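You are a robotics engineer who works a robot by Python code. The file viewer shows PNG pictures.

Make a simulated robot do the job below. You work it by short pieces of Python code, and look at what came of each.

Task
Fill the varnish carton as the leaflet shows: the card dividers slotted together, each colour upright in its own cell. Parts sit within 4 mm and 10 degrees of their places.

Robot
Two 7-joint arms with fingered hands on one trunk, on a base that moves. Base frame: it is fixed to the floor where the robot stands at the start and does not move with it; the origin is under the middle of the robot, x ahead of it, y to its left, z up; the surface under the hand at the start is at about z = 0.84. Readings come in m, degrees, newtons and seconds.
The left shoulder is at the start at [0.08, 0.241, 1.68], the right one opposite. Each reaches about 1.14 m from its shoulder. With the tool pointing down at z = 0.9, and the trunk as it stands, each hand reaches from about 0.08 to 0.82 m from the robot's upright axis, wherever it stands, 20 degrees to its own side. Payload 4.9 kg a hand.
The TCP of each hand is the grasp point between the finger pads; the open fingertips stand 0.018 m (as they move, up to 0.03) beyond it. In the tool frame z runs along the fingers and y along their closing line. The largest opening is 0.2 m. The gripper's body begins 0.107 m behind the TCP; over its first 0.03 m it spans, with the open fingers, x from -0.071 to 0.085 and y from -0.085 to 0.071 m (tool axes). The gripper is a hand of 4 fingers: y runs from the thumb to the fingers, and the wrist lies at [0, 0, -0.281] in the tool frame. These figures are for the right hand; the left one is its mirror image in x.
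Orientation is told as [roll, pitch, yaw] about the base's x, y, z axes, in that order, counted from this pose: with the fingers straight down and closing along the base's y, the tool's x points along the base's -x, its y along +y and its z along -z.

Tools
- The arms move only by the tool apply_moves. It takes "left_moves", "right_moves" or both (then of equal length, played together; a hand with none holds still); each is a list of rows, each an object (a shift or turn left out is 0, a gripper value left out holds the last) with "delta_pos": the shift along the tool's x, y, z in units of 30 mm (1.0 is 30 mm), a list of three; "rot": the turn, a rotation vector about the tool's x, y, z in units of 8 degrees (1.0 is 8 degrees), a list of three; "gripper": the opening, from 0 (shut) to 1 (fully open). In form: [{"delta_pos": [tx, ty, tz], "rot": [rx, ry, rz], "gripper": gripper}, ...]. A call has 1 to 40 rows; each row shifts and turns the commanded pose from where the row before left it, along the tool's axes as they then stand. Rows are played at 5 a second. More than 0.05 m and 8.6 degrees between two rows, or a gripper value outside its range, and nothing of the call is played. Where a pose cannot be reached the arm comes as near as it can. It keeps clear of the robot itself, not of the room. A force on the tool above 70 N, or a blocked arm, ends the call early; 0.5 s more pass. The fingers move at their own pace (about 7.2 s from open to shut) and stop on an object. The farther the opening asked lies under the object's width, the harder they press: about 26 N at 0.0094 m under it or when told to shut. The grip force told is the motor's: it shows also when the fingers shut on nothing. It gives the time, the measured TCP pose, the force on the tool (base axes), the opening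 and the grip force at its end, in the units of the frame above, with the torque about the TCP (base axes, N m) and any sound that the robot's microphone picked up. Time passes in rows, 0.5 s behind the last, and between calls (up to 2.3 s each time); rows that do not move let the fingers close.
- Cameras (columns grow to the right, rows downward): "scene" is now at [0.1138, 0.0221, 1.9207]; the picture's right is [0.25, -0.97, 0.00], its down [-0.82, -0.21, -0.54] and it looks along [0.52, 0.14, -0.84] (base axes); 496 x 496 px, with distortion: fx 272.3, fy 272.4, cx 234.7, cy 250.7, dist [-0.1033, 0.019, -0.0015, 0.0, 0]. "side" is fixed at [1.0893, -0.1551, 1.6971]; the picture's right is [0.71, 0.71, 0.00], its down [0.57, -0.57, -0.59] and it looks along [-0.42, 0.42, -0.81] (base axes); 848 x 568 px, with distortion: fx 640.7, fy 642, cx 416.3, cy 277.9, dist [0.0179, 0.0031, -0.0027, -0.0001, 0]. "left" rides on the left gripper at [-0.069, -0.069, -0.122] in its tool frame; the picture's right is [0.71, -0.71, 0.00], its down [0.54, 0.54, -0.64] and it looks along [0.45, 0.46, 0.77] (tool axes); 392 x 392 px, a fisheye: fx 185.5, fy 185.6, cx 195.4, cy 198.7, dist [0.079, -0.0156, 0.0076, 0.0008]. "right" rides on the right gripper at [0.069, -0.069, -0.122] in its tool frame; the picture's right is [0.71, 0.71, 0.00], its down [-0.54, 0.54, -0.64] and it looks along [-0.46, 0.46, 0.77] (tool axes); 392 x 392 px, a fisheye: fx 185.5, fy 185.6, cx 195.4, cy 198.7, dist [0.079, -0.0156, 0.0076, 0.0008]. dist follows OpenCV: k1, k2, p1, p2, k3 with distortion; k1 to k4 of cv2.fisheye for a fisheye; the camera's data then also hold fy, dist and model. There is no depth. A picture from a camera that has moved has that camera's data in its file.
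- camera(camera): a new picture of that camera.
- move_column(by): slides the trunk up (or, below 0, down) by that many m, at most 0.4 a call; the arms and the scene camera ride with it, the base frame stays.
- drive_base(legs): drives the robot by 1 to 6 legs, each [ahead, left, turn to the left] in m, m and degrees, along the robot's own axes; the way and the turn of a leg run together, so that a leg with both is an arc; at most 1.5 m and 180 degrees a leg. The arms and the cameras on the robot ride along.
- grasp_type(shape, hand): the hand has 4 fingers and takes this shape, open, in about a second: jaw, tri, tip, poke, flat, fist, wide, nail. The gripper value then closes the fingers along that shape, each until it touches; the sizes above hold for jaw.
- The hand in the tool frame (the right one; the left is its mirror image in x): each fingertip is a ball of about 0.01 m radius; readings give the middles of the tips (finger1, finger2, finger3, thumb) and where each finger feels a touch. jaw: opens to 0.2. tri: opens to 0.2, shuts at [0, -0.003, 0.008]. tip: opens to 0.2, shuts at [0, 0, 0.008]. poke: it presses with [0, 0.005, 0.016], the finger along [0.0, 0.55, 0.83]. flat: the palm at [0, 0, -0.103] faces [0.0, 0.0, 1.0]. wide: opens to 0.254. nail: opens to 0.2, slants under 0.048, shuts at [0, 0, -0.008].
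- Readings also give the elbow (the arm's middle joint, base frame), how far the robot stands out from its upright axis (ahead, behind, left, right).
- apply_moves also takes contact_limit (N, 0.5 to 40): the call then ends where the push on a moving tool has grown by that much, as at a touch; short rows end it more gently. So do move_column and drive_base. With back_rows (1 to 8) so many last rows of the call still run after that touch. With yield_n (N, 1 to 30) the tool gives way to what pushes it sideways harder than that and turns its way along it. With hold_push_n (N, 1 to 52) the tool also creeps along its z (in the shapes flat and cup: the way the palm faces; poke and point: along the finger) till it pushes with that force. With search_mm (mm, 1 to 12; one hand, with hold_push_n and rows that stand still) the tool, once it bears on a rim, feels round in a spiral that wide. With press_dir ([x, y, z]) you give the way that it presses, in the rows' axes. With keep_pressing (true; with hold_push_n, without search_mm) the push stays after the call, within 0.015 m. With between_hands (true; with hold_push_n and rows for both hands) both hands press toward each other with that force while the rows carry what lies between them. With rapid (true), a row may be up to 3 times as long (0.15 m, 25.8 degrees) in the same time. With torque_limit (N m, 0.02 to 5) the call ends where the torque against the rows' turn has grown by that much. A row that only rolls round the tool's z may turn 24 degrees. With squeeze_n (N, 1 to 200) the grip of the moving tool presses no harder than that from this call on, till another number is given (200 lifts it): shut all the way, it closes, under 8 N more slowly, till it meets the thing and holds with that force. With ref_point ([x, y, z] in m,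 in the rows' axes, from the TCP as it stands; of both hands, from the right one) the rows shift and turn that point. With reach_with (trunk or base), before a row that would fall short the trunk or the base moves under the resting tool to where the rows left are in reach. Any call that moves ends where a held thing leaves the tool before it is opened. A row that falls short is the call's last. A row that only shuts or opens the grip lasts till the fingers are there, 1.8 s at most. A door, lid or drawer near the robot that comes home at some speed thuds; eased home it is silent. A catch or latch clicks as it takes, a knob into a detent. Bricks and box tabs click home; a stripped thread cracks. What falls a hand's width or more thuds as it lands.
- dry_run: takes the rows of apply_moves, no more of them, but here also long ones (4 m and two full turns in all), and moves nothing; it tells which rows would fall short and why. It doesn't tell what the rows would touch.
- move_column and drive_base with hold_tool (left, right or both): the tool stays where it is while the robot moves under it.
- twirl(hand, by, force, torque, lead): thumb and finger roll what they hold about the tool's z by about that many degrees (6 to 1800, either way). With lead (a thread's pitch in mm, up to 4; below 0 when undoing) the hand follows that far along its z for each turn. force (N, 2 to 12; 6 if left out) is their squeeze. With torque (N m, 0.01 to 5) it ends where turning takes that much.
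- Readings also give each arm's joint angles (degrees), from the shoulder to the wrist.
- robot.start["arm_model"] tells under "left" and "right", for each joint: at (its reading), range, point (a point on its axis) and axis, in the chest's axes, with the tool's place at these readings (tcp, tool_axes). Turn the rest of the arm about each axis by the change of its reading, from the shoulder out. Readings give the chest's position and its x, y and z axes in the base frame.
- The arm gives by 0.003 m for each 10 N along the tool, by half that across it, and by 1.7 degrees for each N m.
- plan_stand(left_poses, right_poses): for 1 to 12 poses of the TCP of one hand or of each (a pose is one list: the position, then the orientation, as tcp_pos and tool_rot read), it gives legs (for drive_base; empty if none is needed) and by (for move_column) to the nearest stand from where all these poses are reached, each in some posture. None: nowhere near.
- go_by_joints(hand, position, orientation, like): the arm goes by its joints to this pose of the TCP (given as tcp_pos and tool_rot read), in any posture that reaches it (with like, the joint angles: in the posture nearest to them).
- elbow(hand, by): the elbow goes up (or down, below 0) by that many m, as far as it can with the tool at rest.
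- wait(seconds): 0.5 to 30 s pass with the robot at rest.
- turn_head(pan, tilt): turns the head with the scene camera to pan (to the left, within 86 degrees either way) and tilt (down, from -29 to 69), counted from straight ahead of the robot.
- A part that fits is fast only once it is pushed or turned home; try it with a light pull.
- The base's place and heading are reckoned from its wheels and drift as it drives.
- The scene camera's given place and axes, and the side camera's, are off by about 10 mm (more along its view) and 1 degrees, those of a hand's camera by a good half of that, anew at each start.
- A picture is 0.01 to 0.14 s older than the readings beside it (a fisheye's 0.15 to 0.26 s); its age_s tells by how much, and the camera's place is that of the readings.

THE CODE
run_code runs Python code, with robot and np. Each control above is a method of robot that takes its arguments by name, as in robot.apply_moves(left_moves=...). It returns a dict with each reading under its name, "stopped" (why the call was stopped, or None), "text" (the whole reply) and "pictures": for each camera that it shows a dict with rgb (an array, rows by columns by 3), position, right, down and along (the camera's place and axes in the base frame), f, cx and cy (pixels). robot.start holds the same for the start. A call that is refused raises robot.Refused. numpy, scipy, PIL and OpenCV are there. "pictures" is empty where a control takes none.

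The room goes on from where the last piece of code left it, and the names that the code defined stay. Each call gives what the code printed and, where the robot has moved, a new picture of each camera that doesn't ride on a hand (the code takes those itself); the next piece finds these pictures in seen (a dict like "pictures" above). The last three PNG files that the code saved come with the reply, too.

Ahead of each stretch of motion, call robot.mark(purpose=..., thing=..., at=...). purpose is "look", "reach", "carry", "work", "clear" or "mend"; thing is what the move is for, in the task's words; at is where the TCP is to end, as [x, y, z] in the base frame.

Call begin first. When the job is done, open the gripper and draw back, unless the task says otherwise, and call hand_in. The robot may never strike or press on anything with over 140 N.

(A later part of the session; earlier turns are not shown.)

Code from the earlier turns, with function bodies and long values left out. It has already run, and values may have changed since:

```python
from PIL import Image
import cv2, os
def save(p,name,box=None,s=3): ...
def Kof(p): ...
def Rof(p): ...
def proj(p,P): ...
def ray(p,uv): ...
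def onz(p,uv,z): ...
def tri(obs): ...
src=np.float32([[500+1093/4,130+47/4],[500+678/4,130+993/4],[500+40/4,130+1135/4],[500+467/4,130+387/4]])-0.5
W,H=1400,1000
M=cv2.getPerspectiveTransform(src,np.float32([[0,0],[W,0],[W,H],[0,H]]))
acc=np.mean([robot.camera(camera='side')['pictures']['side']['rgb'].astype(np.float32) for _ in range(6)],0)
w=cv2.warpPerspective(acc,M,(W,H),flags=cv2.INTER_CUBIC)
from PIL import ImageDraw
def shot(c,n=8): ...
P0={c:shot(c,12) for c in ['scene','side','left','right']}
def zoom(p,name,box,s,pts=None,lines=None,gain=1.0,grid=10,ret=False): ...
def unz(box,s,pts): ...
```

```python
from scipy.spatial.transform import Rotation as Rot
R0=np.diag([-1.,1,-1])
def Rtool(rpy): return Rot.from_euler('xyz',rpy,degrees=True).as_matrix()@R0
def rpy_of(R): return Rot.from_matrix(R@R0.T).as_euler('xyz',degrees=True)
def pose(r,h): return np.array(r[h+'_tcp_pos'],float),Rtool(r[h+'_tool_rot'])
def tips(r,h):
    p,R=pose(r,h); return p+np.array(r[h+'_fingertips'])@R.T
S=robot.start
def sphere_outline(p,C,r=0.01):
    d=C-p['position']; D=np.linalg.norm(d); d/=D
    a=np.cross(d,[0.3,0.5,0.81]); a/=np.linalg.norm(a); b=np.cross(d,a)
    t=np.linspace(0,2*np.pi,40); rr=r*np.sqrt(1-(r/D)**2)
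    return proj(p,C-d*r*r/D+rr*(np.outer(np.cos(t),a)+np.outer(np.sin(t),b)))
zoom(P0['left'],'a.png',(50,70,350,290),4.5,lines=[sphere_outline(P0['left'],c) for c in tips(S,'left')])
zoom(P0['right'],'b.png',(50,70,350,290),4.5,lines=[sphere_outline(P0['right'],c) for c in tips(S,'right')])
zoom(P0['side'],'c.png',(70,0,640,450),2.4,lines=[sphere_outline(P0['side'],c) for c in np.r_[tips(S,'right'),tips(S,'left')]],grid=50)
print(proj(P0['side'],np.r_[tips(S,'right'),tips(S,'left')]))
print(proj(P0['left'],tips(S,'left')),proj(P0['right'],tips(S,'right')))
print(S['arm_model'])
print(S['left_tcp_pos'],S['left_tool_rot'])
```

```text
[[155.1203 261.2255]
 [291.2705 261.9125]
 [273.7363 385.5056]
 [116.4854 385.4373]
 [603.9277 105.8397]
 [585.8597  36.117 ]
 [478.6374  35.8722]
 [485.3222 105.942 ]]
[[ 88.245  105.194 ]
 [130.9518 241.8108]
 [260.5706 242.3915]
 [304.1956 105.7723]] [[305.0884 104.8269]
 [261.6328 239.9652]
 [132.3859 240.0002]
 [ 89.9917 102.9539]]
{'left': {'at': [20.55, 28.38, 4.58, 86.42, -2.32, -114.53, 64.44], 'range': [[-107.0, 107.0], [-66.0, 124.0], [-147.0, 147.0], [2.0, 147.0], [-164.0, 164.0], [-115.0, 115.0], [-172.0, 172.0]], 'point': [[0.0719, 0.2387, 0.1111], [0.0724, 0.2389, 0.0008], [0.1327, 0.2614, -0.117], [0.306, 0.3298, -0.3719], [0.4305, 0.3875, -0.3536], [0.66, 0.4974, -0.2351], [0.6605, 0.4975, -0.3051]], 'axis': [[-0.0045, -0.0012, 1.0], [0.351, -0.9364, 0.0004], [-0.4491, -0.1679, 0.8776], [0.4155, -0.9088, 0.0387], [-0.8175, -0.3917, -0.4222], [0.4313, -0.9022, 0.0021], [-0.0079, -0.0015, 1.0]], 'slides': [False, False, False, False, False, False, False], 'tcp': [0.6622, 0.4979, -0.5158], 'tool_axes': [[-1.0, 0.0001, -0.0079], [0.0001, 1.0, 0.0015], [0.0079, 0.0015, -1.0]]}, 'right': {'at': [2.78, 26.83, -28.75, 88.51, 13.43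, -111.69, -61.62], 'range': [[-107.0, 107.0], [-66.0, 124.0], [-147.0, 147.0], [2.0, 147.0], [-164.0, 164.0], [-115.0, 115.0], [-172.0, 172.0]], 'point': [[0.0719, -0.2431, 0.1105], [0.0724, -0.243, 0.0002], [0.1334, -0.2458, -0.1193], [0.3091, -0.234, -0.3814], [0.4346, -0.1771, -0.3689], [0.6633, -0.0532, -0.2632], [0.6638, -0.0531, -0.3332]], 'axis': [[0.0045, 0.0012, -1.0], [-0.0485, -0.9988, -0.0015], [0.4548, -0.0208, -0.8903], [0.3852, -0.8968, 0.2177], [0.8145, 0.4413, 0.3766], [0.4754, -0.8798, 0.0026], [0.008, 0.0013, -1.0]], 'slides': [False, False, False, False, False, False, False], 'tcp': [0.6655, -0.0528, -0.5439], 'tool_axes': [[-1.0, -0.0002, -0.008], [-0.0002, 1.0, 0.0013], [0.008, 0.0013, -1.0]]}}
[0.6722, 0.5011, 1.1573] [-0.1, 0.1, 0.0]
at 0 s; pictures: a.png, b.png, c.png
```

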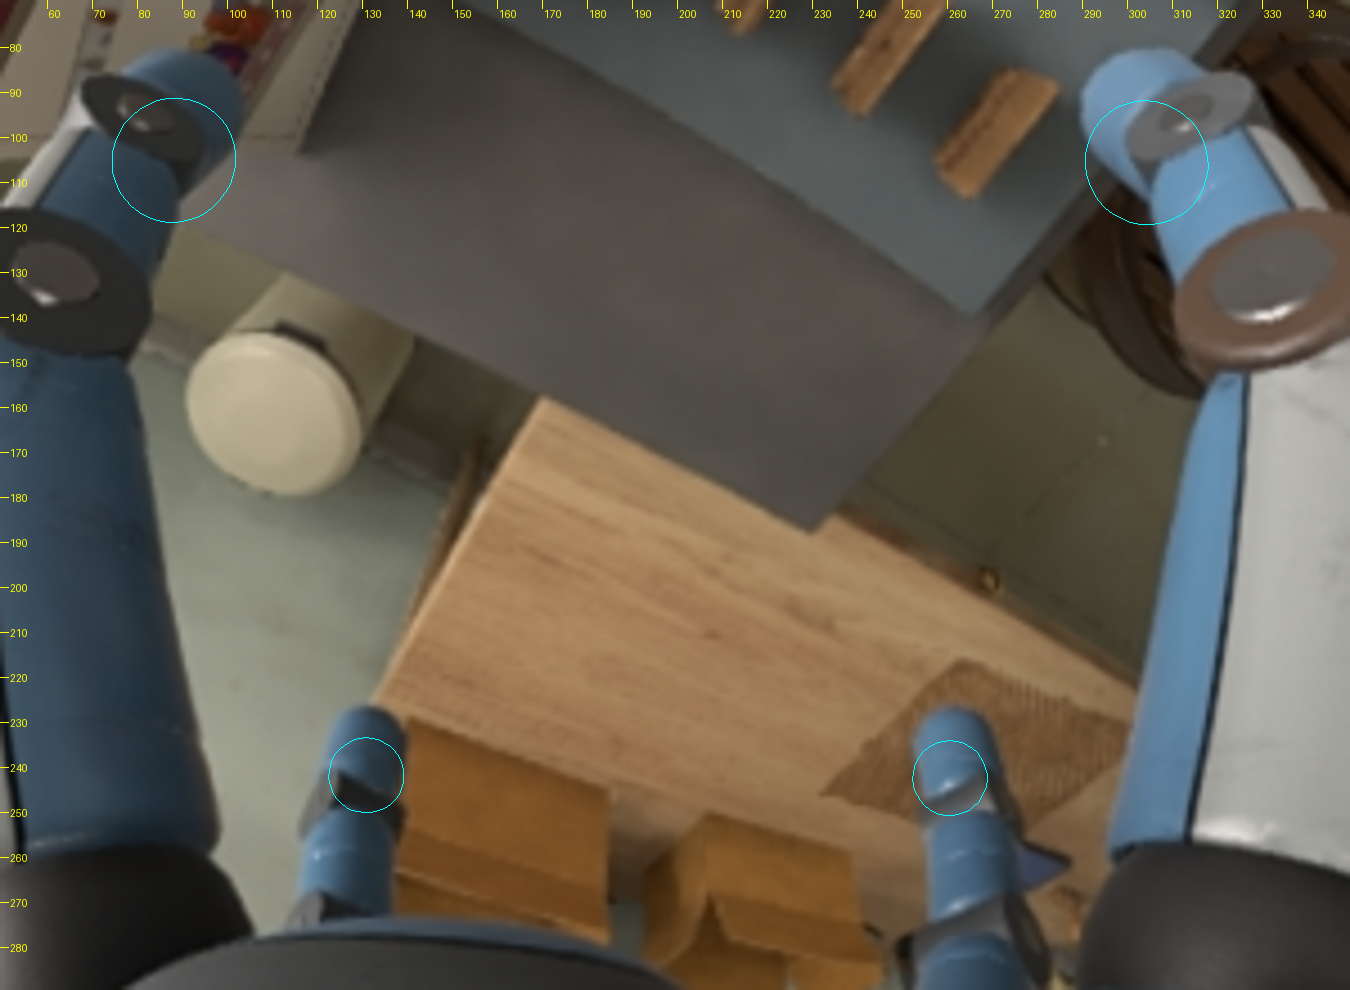

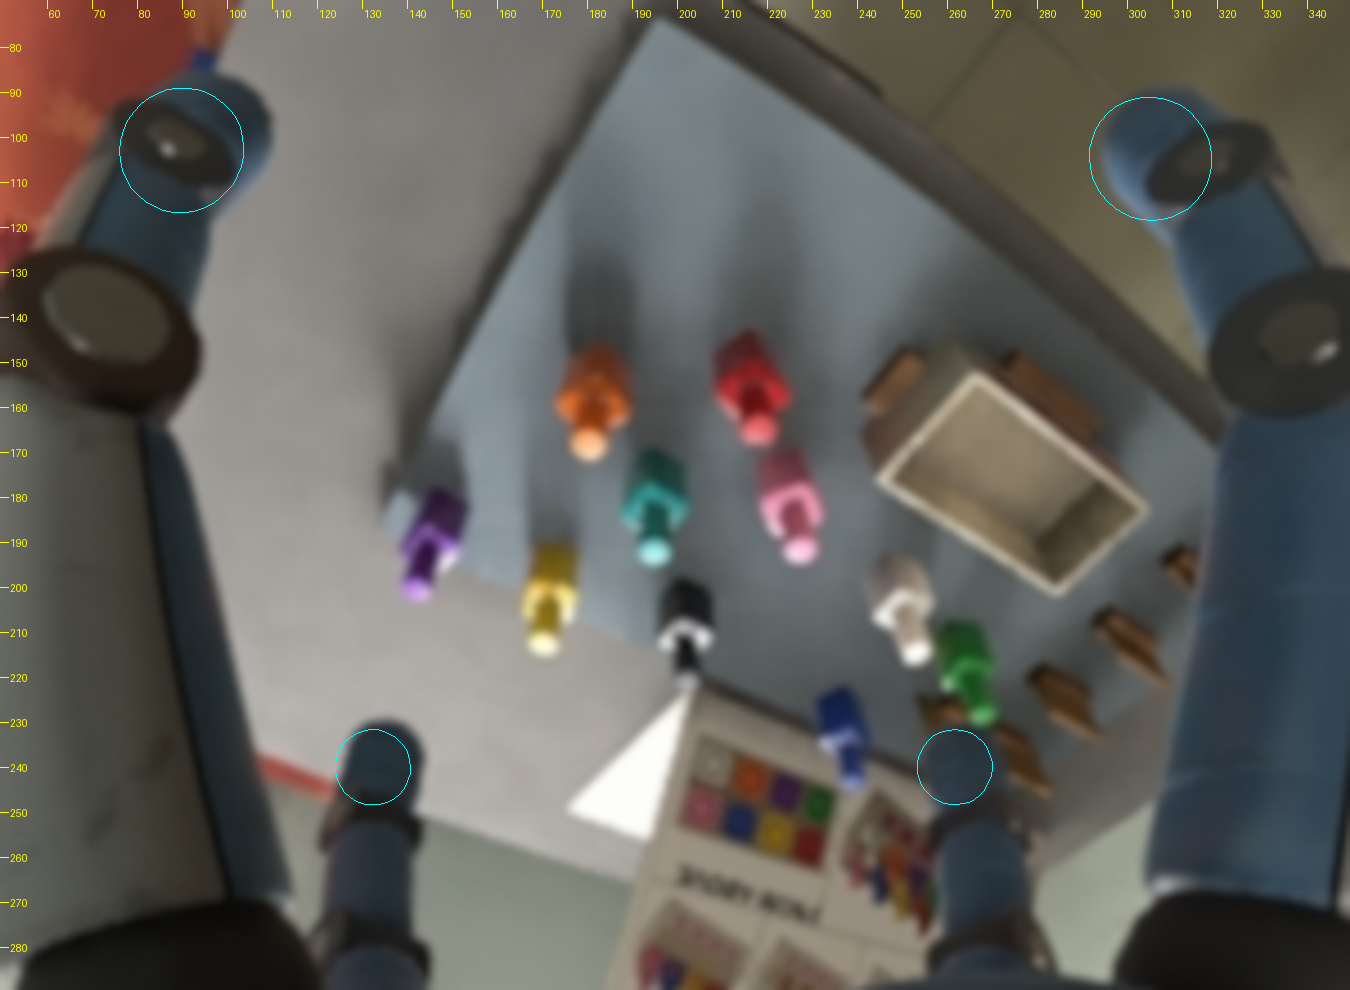

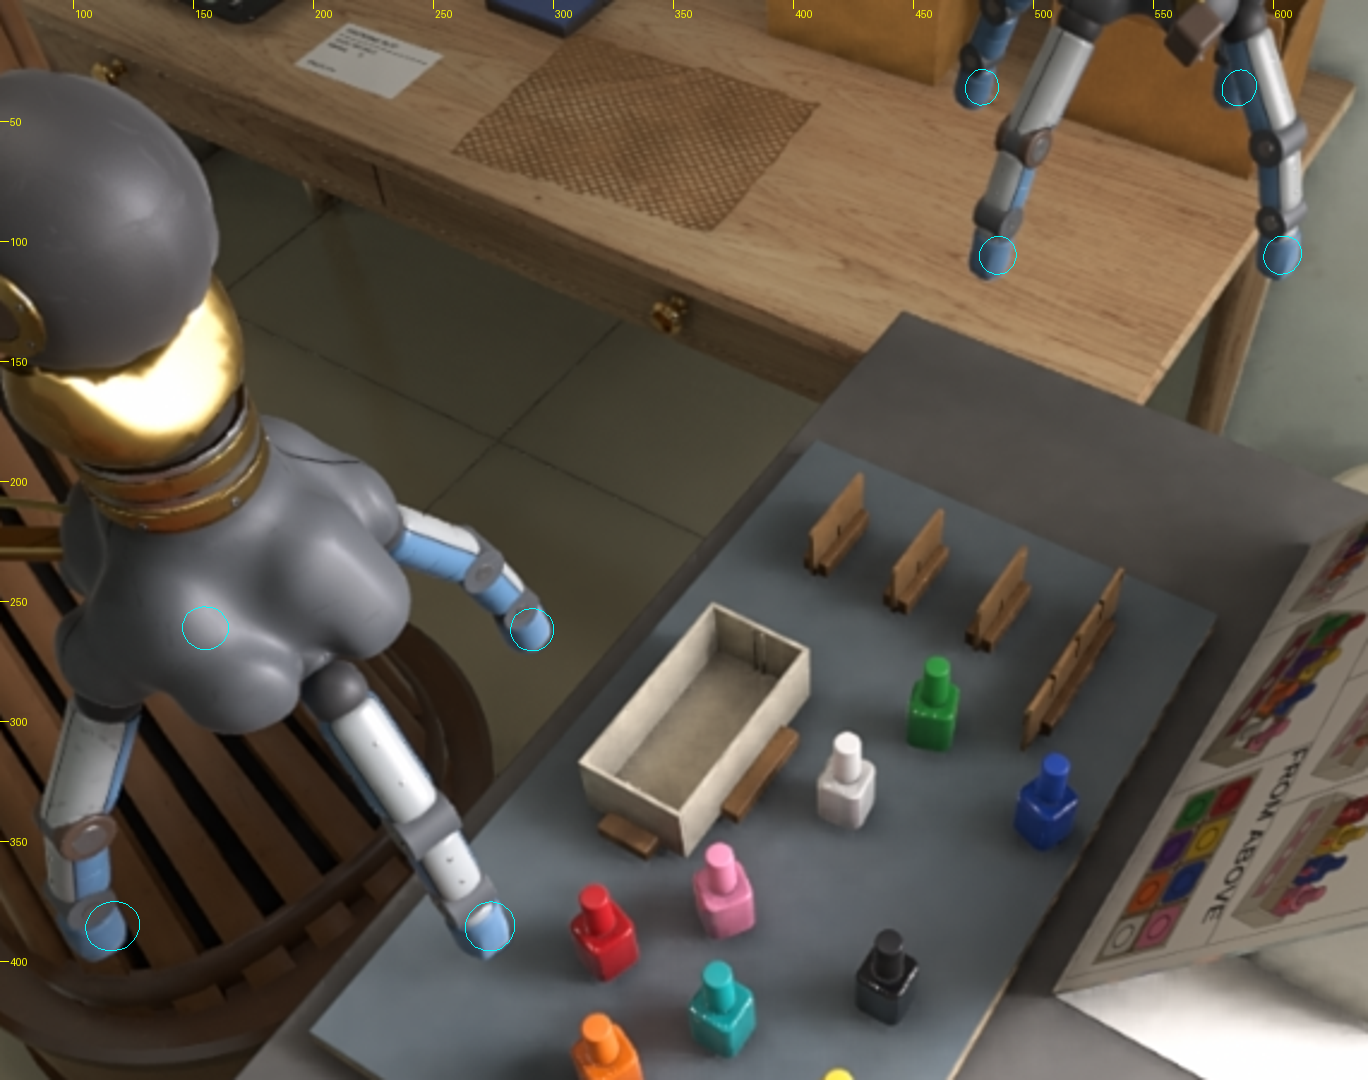

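```python
zoom(P0['side'],'a.png',(300,240,420,365),10)
zoom(P0['side'],'b.png',(395,175,590,360),7)
zoom(P0['scene'],'c.png',(160,220,305,305),10)
```

```text
at 0 s; pictures: a.png, b.png, c.png
```

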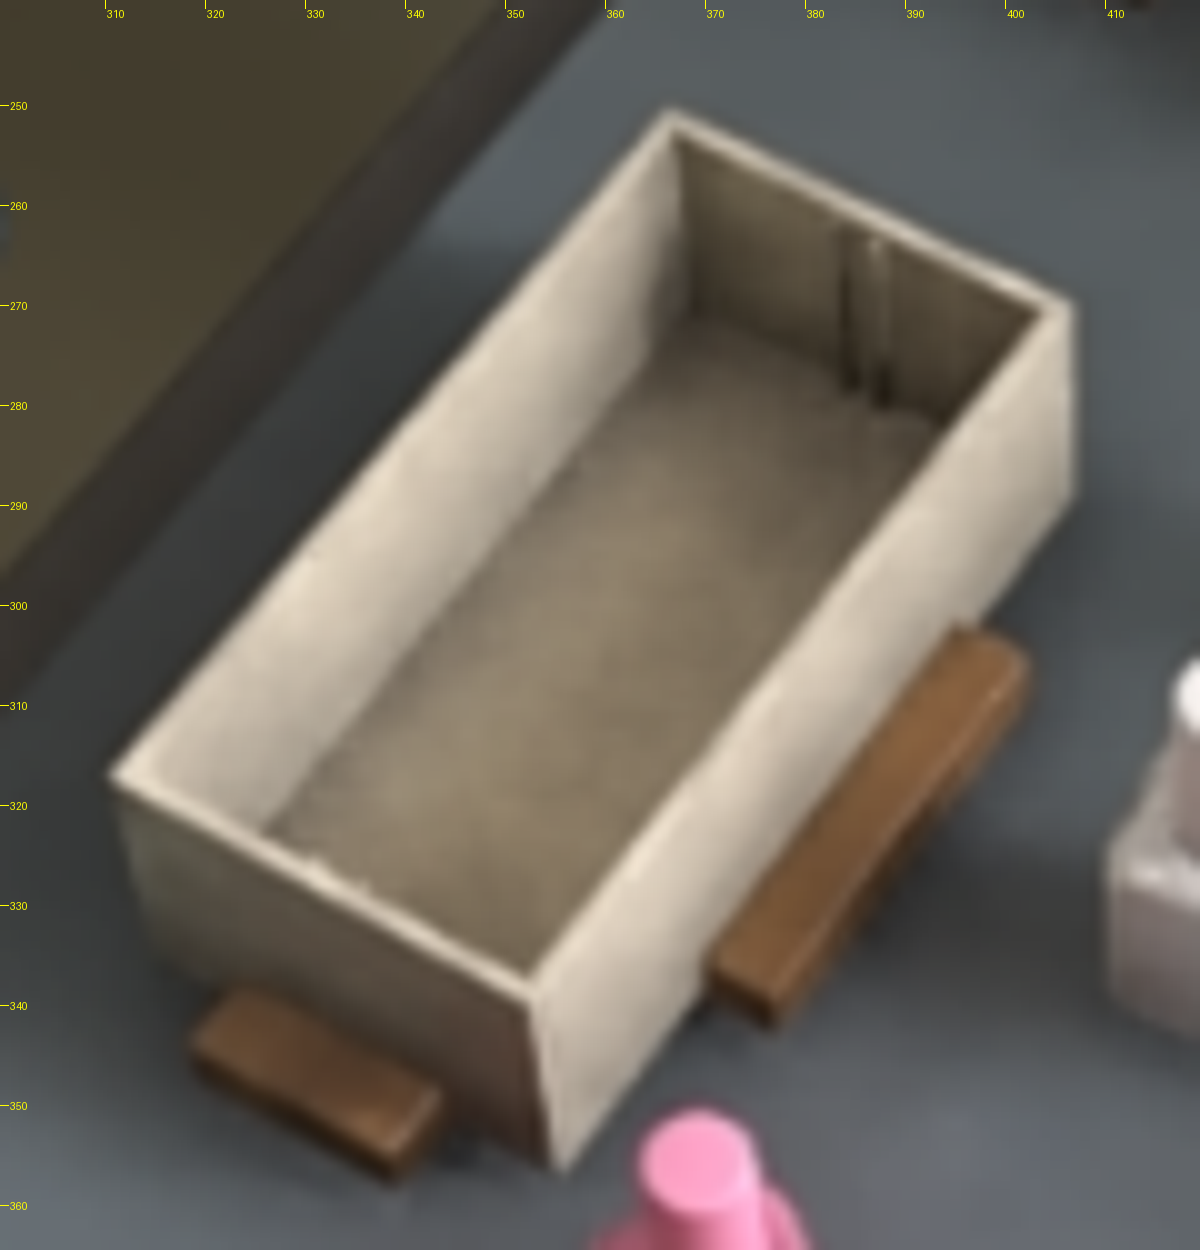

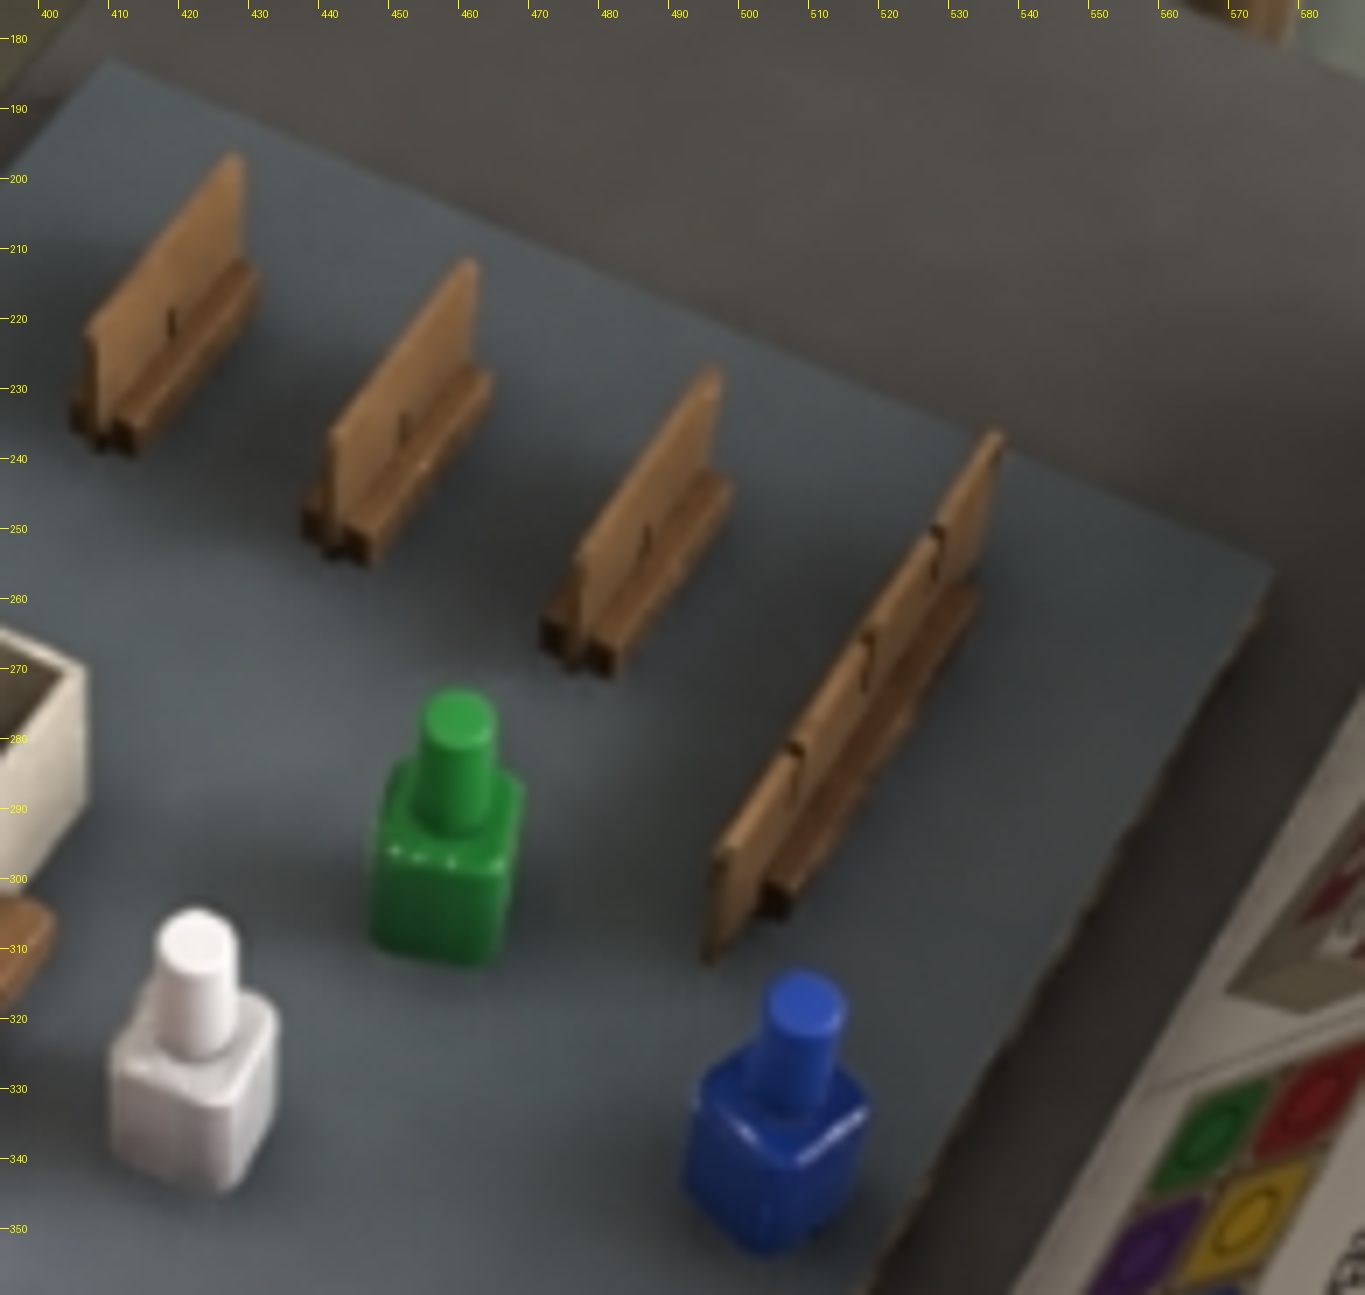

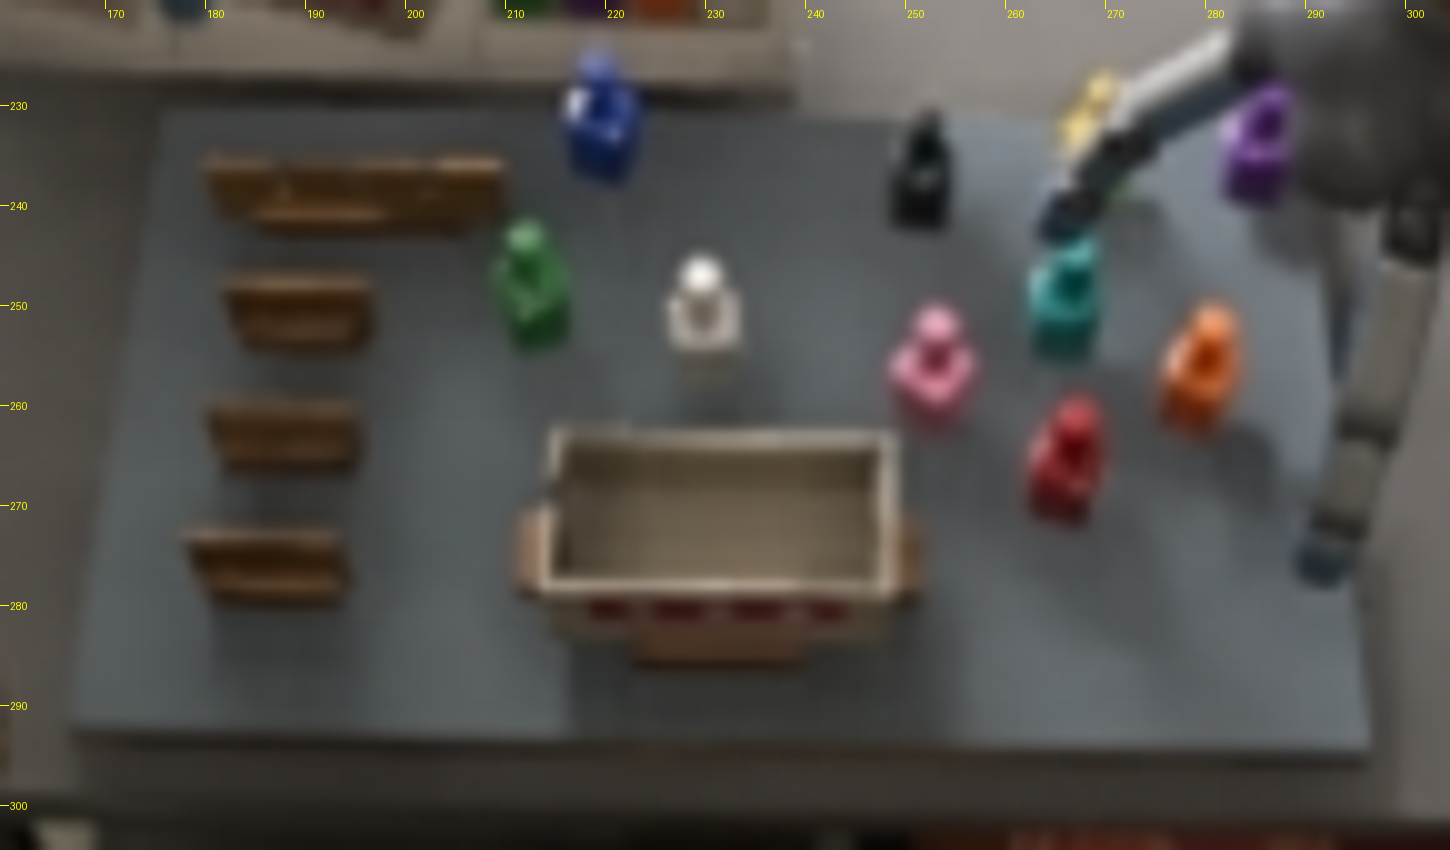

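```python
from scipy.optimize import least_squares
OBS=[]  # (cam, pic, name or xyz, uv, sigma)
def add(cam,pic,box,s,d,sig):
    for k,v in d.items(): OBS.append((cam,pic,k,unz(box,s,v),sig))
def addk(cam,pic,box,s,X,uv,sig): OBS.append((cam,pic,np.array(X),unz(box,s,uv),sig))
sd,sc,lf,rt=P0['side'],P0['scene'],P0['left'],P0['right']
add('side',sd,(300,240),10,dict(FL=(671,120),BL=(1058,308),BR=(532,990),FR=(128,772),BRb=(563,1173),BLb=(1078,495)),0.4)
add('left',lf,(230,0),8,dict(BL=(525,300),FL=(718,503),BLb=(430,313)),0.4)
add('right',rt,(130,130),7,dict(FR=(958,167),BR=(814,325),BL=(1084,499),FL=(1220,374),green=(967,692),white=(865,595),blue=(767,795),pink=(684,437),red=(620,248),teal=(458,440),orange=(356,271),yellow=(286,583),black=(510,640),purple=(88,499)),0.5)
add('scene',sc,(160,220),10,dict(BL=(560,435),BR=(888,439),FR=(888,589),FL=(546,584),mNL=(70,730),mFL=(165,108),mNR=(1372,750),green=(525,235),white=(702,273),blue=(597,65),pink=(936,322),red=(1078,412),orange=(1213,322),yellow=(1103,87),Ll=(205,162),Lr=(503,165),s3l=(225,282),s3r=(370,283),s2l=(207,405),s2r=(355,407),s1l=(185,537),s1r=(340,538)),0.5)
add('side',sd,(395,175),7,dict(mNL=(108,57),mFL=(1276,568),green=(459,718),white=(196,941),blue=(807,1003),Ll=(997,433),Lr=(722,852),La=(937,531),Lb=(868,638),Lc=(796,748),s3l=(713,370),s3r=(583,555),s2l=(470,260),s2r=(335,433),s1l=(236,155),s1r=(91,328)),0.4)
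add('side',sd,(80,220),5,dict(mNR=(594,1048)),0.5)
add('side',sd,(290,330),5,dict(mFR=(552,1157),pink=(399,130),red=(136,217),teal=(394,377),orange=(143,489),yellow=(647,606),black=(752,311),purple=(482,874)),0.4)
add('left',lf,(140,0),8,dict(mNL=(1008,1125),mFL=(46,530),green=(942,83),Ll=(317,535),Lr=(636,25),La=(383,412),Lb=(478,270),Lc=(560,143),s3l=(603,617),s3r=(745,384),s2l=(810,765),s2r=(965,550),s1l=(1003,910),s1r=(1160,714)),0.5)
add('right',rt,(50,70),4.5,dict(mNR=(660,14)),0.7)
TL,TR=tips(S,'left'),tips(S,'right')
for X,uv in zip(TL,[(180,114),(369,744),(951,745),(1143,111)]): addk('left',lf,(50,70),4.5,X,uv,1.5)
for X,uv in zip(TR[[0,2,3]],[(1165,150),(386,758),(210,135)]): addk('right',rt,(50,70),4.5,X,uv,1.5)
for X,uv in zip(TR[[1,2,3]],[(1048,210),(955,838),(150,842)]): addk('side',sd,(80,220),5,X,uv,1.5)
for X,uv in zip(TL,[(914,645),(798,226),(151,228),(193,648)]): addk('side',sd,(450,0),6,X,uv,1.5)
for X,uv in zip(TR[[0,1]],[(1322,560),(1065,218)]): addk('scene',sc,(160,220),10,X,uv,1.0)
COL=['red','yellow','blue','pink','green','purple','orange','white','teal','black']
def corr(p,d):
    q=dict(p); R=Rof(p)
    q['position']=np.array(p['position'])+d[:3]@R
    R2=Rot.from_rotvec(d[3:]).as_matrix().T@R
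    q['right'],q['down'],q['along']=R2
    return q
names=sorted({o[2] for o in OBS if isinstance(o[2],str)})
for n in names:
    ob=[(o[1],o[3]) for o in OBS if isinstance(o[2],str) and o[2]==n]
    if len(ob)>1: print(n,tri(ob)[0])
```

```text
BL [0.6572 0.253  0.9046]
BLb [0.6632 0.255  0.8591]
BR [0.6877 0.1155 0.906 ]
FL [0.5882 0.2367 0.9046]
FR [0.6191 0.0987 0.9071]
La [0.7676 0.4224 0.9036]
Lb [0.7761 0.3859 0.9055]
Lc [0.784  0.3528 0.9038]
Ll [0.7577 0.454  0.8995]
Lr [0.7906 0.3205 0.8995]
black [0.8417 0.138  0.9243]
blue [0.8332 0.2873 0.9266]
green [0.7373 0.2905 0.9275]
mFL [0.8124 0.5029 0.8548]
mNL [0.4932 0.4259 0.8491]
mNR [ 0.6201 -0.113   0.8547]
orange [ 0.7666 -0.0092  0.928 ]
pink [0.7366 0.1058 0.929 ]
purple [ 0.8975 -0.0122  0.9223]
red [0.7066 0.0382 0.9306]
s1l [0.5724 0.3926 0.8973]
s1r [0.5881 0.3285 0.8985]
s2l [0.6359 0.4074 0.8979]
s2r [0.6514 0.3445 0.8992]
s3l [0.6981 0.4216 0.899 ]
s3r [0.7147 0.3593 0.8986]
teal [0.789  0.0582 0.9252]
white [0.7349 0.21   0.9292]
yellow [0.8793 0.0597 0.9264]
at 0 s; pictures: none, as the robot has not moved
```

```python
G0=dict(cx=.638,cy=.176,cyaw=13.,cL=.141,cW=.071,cz=.905,mz=.855,capz=.927,dz=.899,mx=.71,my=.19,myaw=13.,mL=.55,mW=.33,
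        Lx=.775,Ly=.387,Lyaw=13.,LL=.136,pitch=.035,sL=.065,wall=.003)
for i,(x,y) in enumerate([(.58,.36),(.643,.376),(.706,.39)]): G0.update({f's{i+1}x':x,f's{i+1}y':y,f's{i+1}yaw':13.})
for c in COL:
    X=tri([(o[1],o[3]) for o in OBS if isinstance(o[2],str) and o[2]==c])[0]; G0[c+'x'],G0[c+'y']=X[:2]
def uvdir(yaw):
    a=np.radians(yaw); return np.array([np.cos(a),np.sin(a),0]),np.array([-np.sin(a),np.cos(a),0])   # back, left
def points(g):
    P={}
    u,v=uvdir(g['cyaw']); c=np.array([g['cx'],g['cy'],g['cz']])
    for n,a,b in [('FL',-1,1),('BL',1,1),('BR',1,-1),('FR',-1,-1)]:
        P[n]=c+a*u*g['cW']/2+b*v*g['cL']/2
        q=c+a*u*(g['cW']+g['wall'])/2+b*v*(g['cL']+g['wall'])/2; q[2]=g['mz']; P[n+'b']=q
    u,v=uvdir(g['myaw']); c=np.array([g['mx'],g['my'],g['mz']])
    for n,a,b in [('mNL',-1,1),('mFL',1,1),('mFR',1,-1),('mNR',-1,-1)]: P[n]=c+a*u*g['mW']/2+b*v*g['mL']/2
    u,v=uvdir(g['Lyaw']); c=np.array([g['Lx'],g['Ly'],g['dz']])
    P['Ll']=c+v*g['LL']/2; P['Lr']=c-v*g['LL']/2
    dd=np.array([0,0,-.001]); P['La']=c+v*g['pitch']+dd; P['Lb']=c+dd; P['Lc']=c-v*g['pitch']+dd
    for i in '123':
        u,v=uvdir(g[f's{i}yaw']); c=np.array([g[f's{i}x'],g[f's{i}y'],g['dz']]); P[f's{i}l']=c+v*g['sL']/2; P[f's{i}r']=c-v*g['sL']/2
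    for k in COL: P[k]=np.array([g[k+'x'],g[k+'y'],g['capz']])
    for k in g:
        if k.startswith('free_') and k.endswith('_x'): P[k[:-2]]=np.array([g[k],g[k[:-1]+'y'],g[k[:-1]+'z']])
    return P
CAMS=['scene','side','left','right']
PRI={'scene':[.007,.007,.012]+[.012]*3,'side':[.007,.007,.012]+[.012]*3,'left':[.004,.004,.006]+[.007]*3,'right':[.004,.004,.006]+[.007]*3}
def BA(G0,D0=None,verbose=True):
    keys=list(G0)
    def unpack(x): return {c:x[6*i:6*i+6] for i,c in enumerate(CAMS)},dict(zip(keys,x[24:]))
    groups={}
    for o in OBS: groups.setdefault(id(o[1]),[]).append(o)
    def res(x,show=False):
        D,g=unpack(x); P=points(g); out=[]
        for ob in groups.values():
            q=corr(ob[0][1],D[ob[0][0]])
            X=np.array([P[o[2]] if isinstance(o[2],str) else o[2] for o in ob])
            e=proj(q,X)-np.array([o[3] for o in ob]); sg=np.array([o[4] for o in ob])[:,None]
            out.append((e/sg).ravel())
            if show: print(ob[0][0],'rms %.2f'%np.sqrt((e**2).mean()),[(o[2] if isinstance(o[2],str) else 'tip',tuple(np.round(k,1).tolist())) for o,k in zip(ob,e) if np.abs(k).max()>0.9])
        for c in CAMS: out.append(D[c]/np.array(PRI[c]))
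        out.append([(g['wall']-.003)/.0005])
        return np.concatenate(out)
    x0=np.r_[np.zeros(24) if D0 is None else np.concatenate([D0[c] for c in CAMS]),[G0[k] for k in keys]]
    s=least_squares(res,x0,loss='soft_l1',f_scale=2,x_scale='jac')
    D,g=unpack(s.x); sd_=np.sqrt(np.diag(np.linalg.inv(s.jac.T@s.jac)))
    if verbose:
        res(s.x,True)
        for i,c in enumerate(CAMS): print(c,D[c][:3]*1000,np.degrees(D[c][3:]),'+-',np.round(sd_[6*i:6*i+3]*1000,1),np.round(np.degrees(sd_[6*i+3:6*i+6]),2))
        print({k:(round(float(g[k]),4),round(float(e),4)) for k,e in zip(keys,sd_[24:])})
    return D,g
D,G=BA(G0)
```

```text
side rms 0.41 [('tip', (-1.8, 1.6)), ('tip', (-1.0, 0.4)), ('tip', (0.9, -0.6))]
left rms 0.38 [('s3l', (-1.0, -0.3)), ('tip', (0.2, 1.0))]
right rms 0.35 [('tip', (-0.3, 1.0)), ('tip', (0.1, -1.2))]
scene rms 0.29 [('tip', (0.0, -1.5))]
scene [-2.5001 -7.0055 -3.5435] [-0.1367 -0.2282  0.1962] +- [5.3 5.8 3.8] [0.29 0.26 0.19]
side [-0.519   1.7893  4.3903] [0.2523 0.3123 0.0171] +- [2.8 2.3 1.8] [0.15 0.18 0.11]
left [0.5071 7.3018 0.6573] [-0.3759 -0.2972  0.0047] +- [1.1 1.1 1. ] [0.27 0.22 0.17]
right [-4.0398  1.6551 -1.911 ] [-0.4613  0.1674 -0.2299] +- [1.1 1.1 1. ] [0.22 0.19 0.18]
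{'cx': (0.6397, 0.001), 'cy': (0.1823, 0.0009), 'cyaw': (13.6372, 0.2048), 'cL': (0.1425, 0.0006), 'cW': (0.0714, 0.0005), 'cz': (0.9055, 0.0017), 'mz': (0.8554, 0.002), 'capz': (0.9297, 0.0016), 'dz': (0.9011, 0.0016), 'mx': (0.718, 0.001), 'my': (0.2008, 0.001), 'myaw': (13.5542, 0.131), 'mL': (0.5575, 0.0016), 'mW': (0.328, 0.0012), 'Lx': (0.7731, 0.0009), 'Ly': (0.3941, 0.0012), 'Lyaw': (13.4501, 0.3221), 'LL': (0.1378, 0.0009), 'pitch': (0.0361, 0.0004), 'sL': (0.0648, 0.0006), 'wall': (0.003, 0.0004), 's1x': (0.5792, 0.0013), 's1y': (0.3677, 0.0012), 's1yaw': (13.0229, 0.765), 's2x': (0.6423, 0.0011), 's2y': (0.3834, 0.0012), 's2yaw': (13.5835, 0.7312), 's3x': (0.7054, 0.001), 's3y': (0.3977, 0.0012), 's3yaw': (14.3974, 0.7485), 'redx': (0.7096, 0.001), 'redy': (0.0432, 0.0008), 'yellowx': (0.8816, 0.001), 'yellowy': (0.0629, 0.0009), 'bluex': (0.8358, 0.001), 'bluey': (0.2925, 0.0012), 'pinkx': (0.7397, 0.001), 'pinky': (0.1107, 0.0009), 'greenx': (0.7375, 0.001), 'greeny': (0.2961, 0.0011), 'purplex': (0.8999, 0.0011), 'purpley': (-0.0108, 0.0009), 'orangex': (0.7698, 0.001), 'orangey': (-0.0051, 0.0008), 'whitex': (0.7377, 0.001), 'whitey': (0.216, 0.001), 'tealx': (0.7923, 0.001), 'tealy': (0.0603, 0.0008), 'blackx': (0.8449, 0.001), 'blacky': (0.1393, 0.001)}
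at 0 s; pictures: none, as the robot has not moved
```

```python
from scipy.ndimage import map_coordinates, gaussian_filter
from scipy.spatial import ConvexHull
from scipy.optimize import minimize
C0={c:corr(P0[c],D[c]) for c in CAMS}
def samp(img,uv):
    return np.stack([map_coordinates(img[...,k],[uv[...,1],uv[...,0]],order=1,mode='nearest') for k in range(img.shape[2])],-1)
_sph=np.array([[np.cos(a)*np.cos(b),np.sin(a)*np.cos(b),np.sin(b)] for a in np.linspace(0,2*np.pi,16,endpoint=False) for b in np.linspace(-np.pi/2,np.pi/2,7)])
def bottle_pts(top,R,w,hb,H,rc,r):
    # top: cap top centre; R: bottle axes (z up)
    cs=np.array([[a*(w/2-rc),b*(w/2-rc),z] for a in(-1,1) for b in(-1,1) for z in(-H+rc,-H+hb-rc)])
    body=(cs[:,None]+rc*_sph[None]).reshape(-1,3)
    t=np.linspace(0,2*np.pi,32,endpoint=False)
    cap=np.concatenate([np.c_[r*np.cos(t),r*np.sin(t),np.full(32,z)] for z in(0,-H+hb)])
    return top+body@R.T,top+cap@R.T
def hull_sd(uv,Q):
    h=ConvexHull(uv); return (Q@h.equations[:,:2].T+h.equations[:,2]).max(1),uv[np.r_[h.vertices,h.vertices[0]]]
Rz=lambda a:Rot.from_euler('z',a,degrees=True).as_matrix()
def softmask(p,box,col):
    x0,y0,x1,y1=box; a=p['rgbf'][y0:y1,x0:x1]
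    border=np.concatenate([a[0],a[-1],a[:,0],a[:,-1]]); bg=np.median(border,0); bg/=np.linalg.norm(bg)
    perp=a-(a@bg)[...,None]*bg
    c=np.median(perp[a.shape[0]//2-5:a.shape[0]//2+8,a.shape[1]//2-4:a.shape[1]//2+4].reshape(-1,3),0)
    m=perp@c/np.linalg.norm(c)
    inner=cv2.erode((m>0.3*np.linalg.norm(c)).astype(np.uint8),np.ones((3,3),np.uint8)).astype(np.float32)
    loc=gaussian_filter(m*inner,1.5)/np.maximum(gaussian_filter(inner,1.5),1e-6)
    loc=np.where(gaussian_filter(inner,1.5)>1e-3,loc,np.linalg.norm(c))
    return np.maximum(np.clip(m/np.maximum(loc,1),0,1),cv2.morphologyEx(inner,cv2.MORPH_CLOSE,np.ones((3,3),np.uint8)))
p=C0['side']; BH=G['capz']-G['mz']; BF={}; tiles=[]
for col in COL[:9]:
    u0=proj(p,[G[col+'x'],G[col+'y'],G['mz']+.034])[0]; box=(int(u0[0])-20,int(u0[1])-26,int(u0[0])+21,int(u0[1])+26)
    m=softmask(p,box,col); yy,xx=np.mgrid[box[1]:box[3],box[0]:box[2]]; Q=np.c_[xx.ravel(),yy.ravel()].astype(float)
    def rs(x,ol=False):
        b,c=bottle_pts(np.array([x[0],x[1],G['capz']]),Rz(x[2]),x[3],x[4],x[6],.004,x[5])
        s1,o1=hull_sd(proj(p,b),Q); s2,o2=hull_sd(proj(p,c),Q)
        if ol: return [o1,o2]
        return 1/(1+np.exp(np.minimum(s1,s2)/.45))-m.ravel()
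    best=min([least_squares(rs,[G[col+'x'],G[col+'y'],y,.028,.045,.0075,BH],x_scale=[.001,.001,3,.001,.001,.001,.001],loss='soft_l1',f_scale=.2,max_nfev=30) for y in(0,30,60)],key=lambda s:s.cost)
    BF[col]=best.x; print(col,best.x,round(best.x[2]%90,1),round(best.cost,2))
    tiles.append(zoom(p,None,box,7,lines=rs(best.x,True),grid=0,ret=True))
def mosaic(tiles,n,name):
    w=max(t.width for t in tiles); h=max(t.height for t in tiles)
    im=Image.new('RGB',(w*n,h*((len(tiles)+n-1)//n)))
    for i,t in enumerate(tiles): im.paste(t,((i%n)*w,(i//n)*h))
    im.save(name)
mosaic(tiles,5,'a.png')
```

```text
red [ 0.7108  0.0436 -2.4965  0.0275  0.0464  0.0086  0.0744] 87.5 4.96
yellow [ 0.8822  0.0624 35.478   0.03    0.0396  0.0083  0.0734] 35.5 2.64
blue [ 0.8361  0.2918 -7.3667  0.0285  0.0448  0.0089  0.0749] 82.6 2.38
pink [ 0.7405  0.1101 68.1518  0.0294  0.0424  0.0088  0.073 ] 68.2 12.99
green [ 0.7382  0.2952 31.6649  0.0294  0.0402  0.0088  0.072 ] 31.7 1.66
purple [ 0.9011 -0.0111  9.5339  0.0279  0.049   0.0084  0.0763] 9.5 7.54
orange [ 0.7712 -0.0053 82.8229  0.0281  0.047   0.0089  0.0739] 82.8 4.41
white [ 0.738   0.2151 21.9239  0.0289  0.0407  0.0082  0.0722] 21.9 3.6
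teal [ 0.794   0.0603 99.0137  0.0269  0.0469  0.0085  0.0742] 9.0 7.37
at 0 s; pictures: a.png
```

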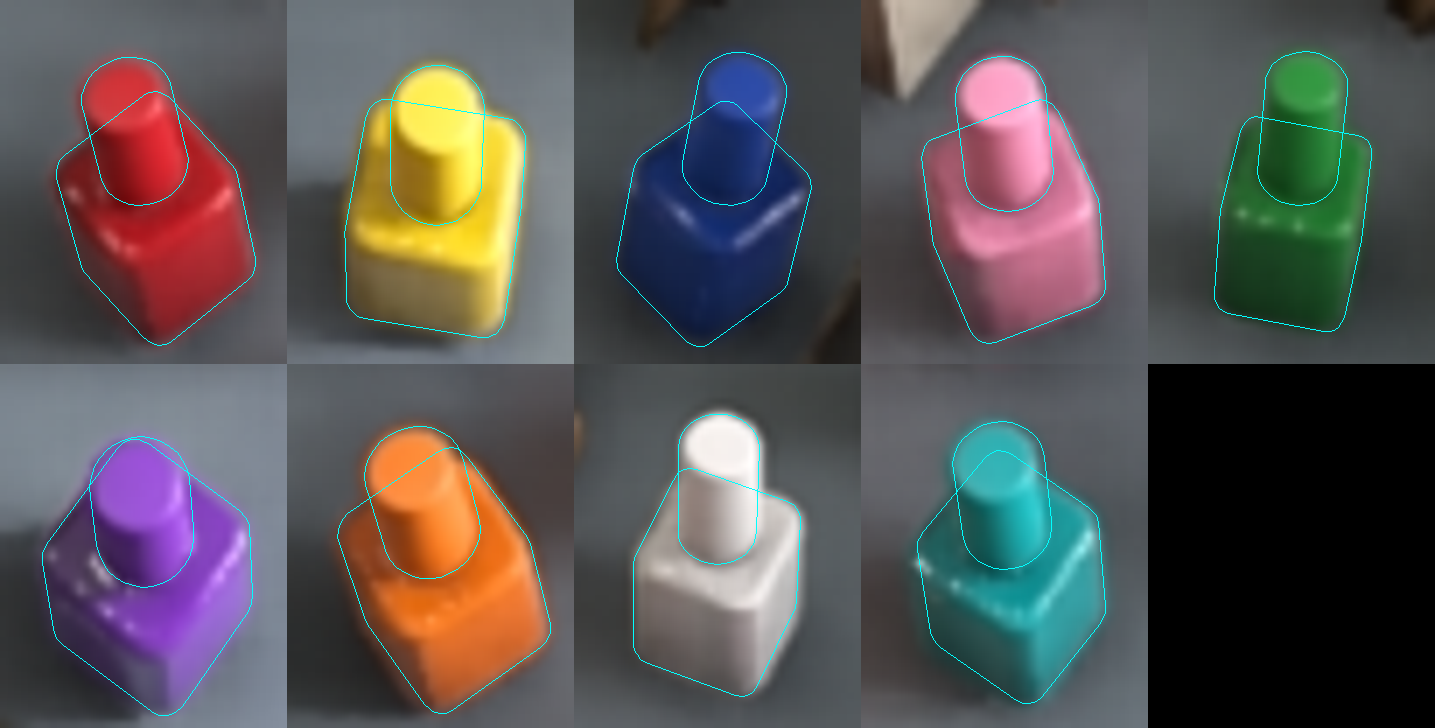

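```python
U,V=uvdir(13.6)
for n,a,b in [('leafTL',(772.8,141.3),unz((140,150),6,(55,92))),('leafTR',(669,377.8),unz((140,150),6,(610,98))),('leafBR',(509.5,413.3),unz((140,150),6,(593,468))),('leafBL',(616.3,226.3),unz((140,150),6,(105,460))),('tableNL',(446,129.5),unz((140,150),6,(20,885)))]:
    X,e=tri([(C0['side'],a),(C0['scene'],b)]); print(n,X,'u,v',round(X@U,3),round(X@V,3),e)
X,e=tri([(C0['side'],(446,129.5)),(C0['left'],unz((50,70),4.5,(813,535)))]); print('table corner',X,X@U,X@V,e)
X,e=tri([(C0['side'],(634,35)),(C0['left'],unz((50,70),4.5,(375,700)))]); print('desk?',X,e)
print('desk edge',onz(C0['side'],[(545,167),(230,66)],0.75))
Lp=[[.7731,.3941,.90,0,0,-76.4],[.64,.182,.90,0,0,-76.4],[.579,.368,.90,0,0,-76.4],[.579,.368,1.0,0,0,-76.4],[.64,.15,.90,0,0,-166.4],[.64,.15,1.0,0,0,-166.4],[.836,.292,.92,0,0,-50]]
Rp=[[.90,-.011,.92,0,0,-35],[.882,.063,.92,0,0,-10],[.61,.23,.92,0,0,-31],[.61,.23,1.03,0,0,-31],[.71,.043,1.03,0,0,-47]]
print(robot.plan_stand(left_poses=Lp,right_poses=Rp)['text'])
```

```text
leafTL [0.9638 0.6564 1.1072] u,v 1.091 0.411 [array([ 1.2, -1. ]), array([0.2, 0.3])]
leafTR [1.0563 0.2461 1.1087] u,v 1.084 -0.009 [array([ 0.2, -0.1]), array([0., 0.])]
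leafBR [0.9116 0.2194 0.8445] u,v 0.938 -0.001 [array([ 1. , -0.7]), array([0.3, 0.2])]
leafBL [0.818  0.6192 0.8463] u,v 0.941 0.41 [array([ 0.1, -0.1]), array([0., 0.])]
tableNL [0.4527 0.5428 0.8684] u,v 0.568 0.421 [array([-10.7,   8. ]), array([-4.4, -4. ])]
table corner [0.4265 0.6017 0.837 ] 0.5560756642077054 0.4845738853458763 [array([-0.2, -0.2]), array([-0.1, -0.1])]
desk? [0.7038 0.6266 1.1509] [array([-26.7,   5.6]), array([-29.9,   3.8])]
desk edge [[ 0.5873  0.7394  0.75  ]
 [-0.1613  0.4761  0.75  ]]
legs: [[0.15, 0.075, 0.0]]
by: -0.4
at 0 s; pictures: scene, side
```

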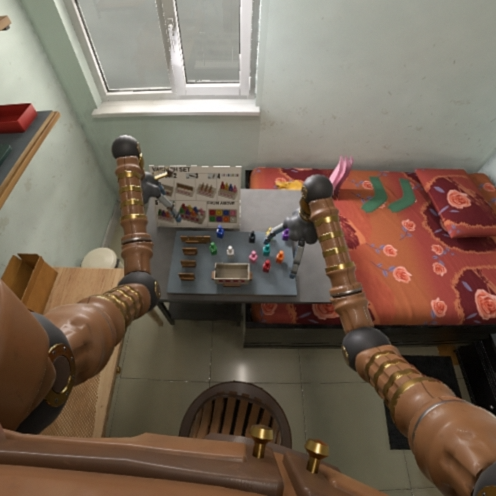

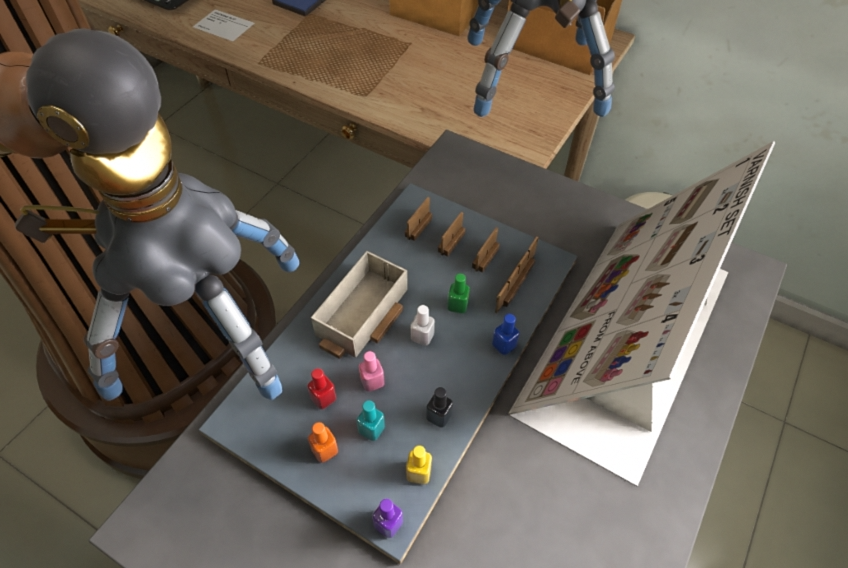

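```python
def Ry(yaw): return Rtool([0,0,yaw])
def to_rows(p0,Ra,poses):
    rows=[]; p=np.array(p0,float); R=Ra.copy()
    for q in poses:
        d=R.T@(np.array(q[0])-p); rv=Rot.from_matrix(R.T@q[1]).as_rotvec(degrees=True)
        row={'delta_pos':(d/0.03).tolist(),'rot':(rv/8).tolist()}
        if len(q)>2 and q[2] is not None: row['gripper']=float(q[2])
        rows.append(row); p=np.array(q[0],float); R=q[1]
    return rows
sh=np.array([.16,.075,0])
Lq=[(.7731,.3941,1.0,-76.4),(.7731,.3941,.90,-76.4),(.64,.182,.97,-76.4),(.64,.182,.90,-76.4),(.579,.368,.97,-76.4),(.579,.368,.9,-76.4),(.64,.15,.97,-166.4),(.64,.15,.90,-166.4),(.836,.292,1.01,-50),(.836,.292,.92,-50),(.66,.17,1.01,-31)]
r=robot.dry_run(left_moves=to_rows(*pose(S,'left'),[(np.array(q[:3])-sh,Ry(q[3])) for q in Lq])); print(r['text'])
Rq=[(.71,.043,1.02,-47),(.71,.043,.92,-47),(.645,.24,1.01,-31),(.61,.23,.92,-31),(.882,.063,1.0,-10),(.882,.063,.92,-10),(.90,-.011,.92,-35)]
r=robot.dry_run(right_moves=to_rows(*pose(S,'right'),[(np.array(q[:3])-sh,Ry(q[3])) for q in Rq])); print(r['text']); print(r.keys())
```

```text
every row is in reach
left fingertips at the last pose, as now bent (base frame): [[0.594, 0.037, 1.002], [0.556, 0.188, 1.002], [0.405, 0.15, 1.002], [0.443, -0.001, 1.002]]
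every row is in reach
right fingertips at the last pose, as now bent (base frame): [[0.651, -0.025, 0.913], [0.802, 0.002, 0.914], [0.829, -0.15, 0.914], [0.677, -0.178, 0.913]]
dict_keys(['stopped', 'text', 'every row is in reach', 'right fingertips at the last pose, as now bent (base frame)', 'pictures'])
at 0 s; pictures: scene, side
```

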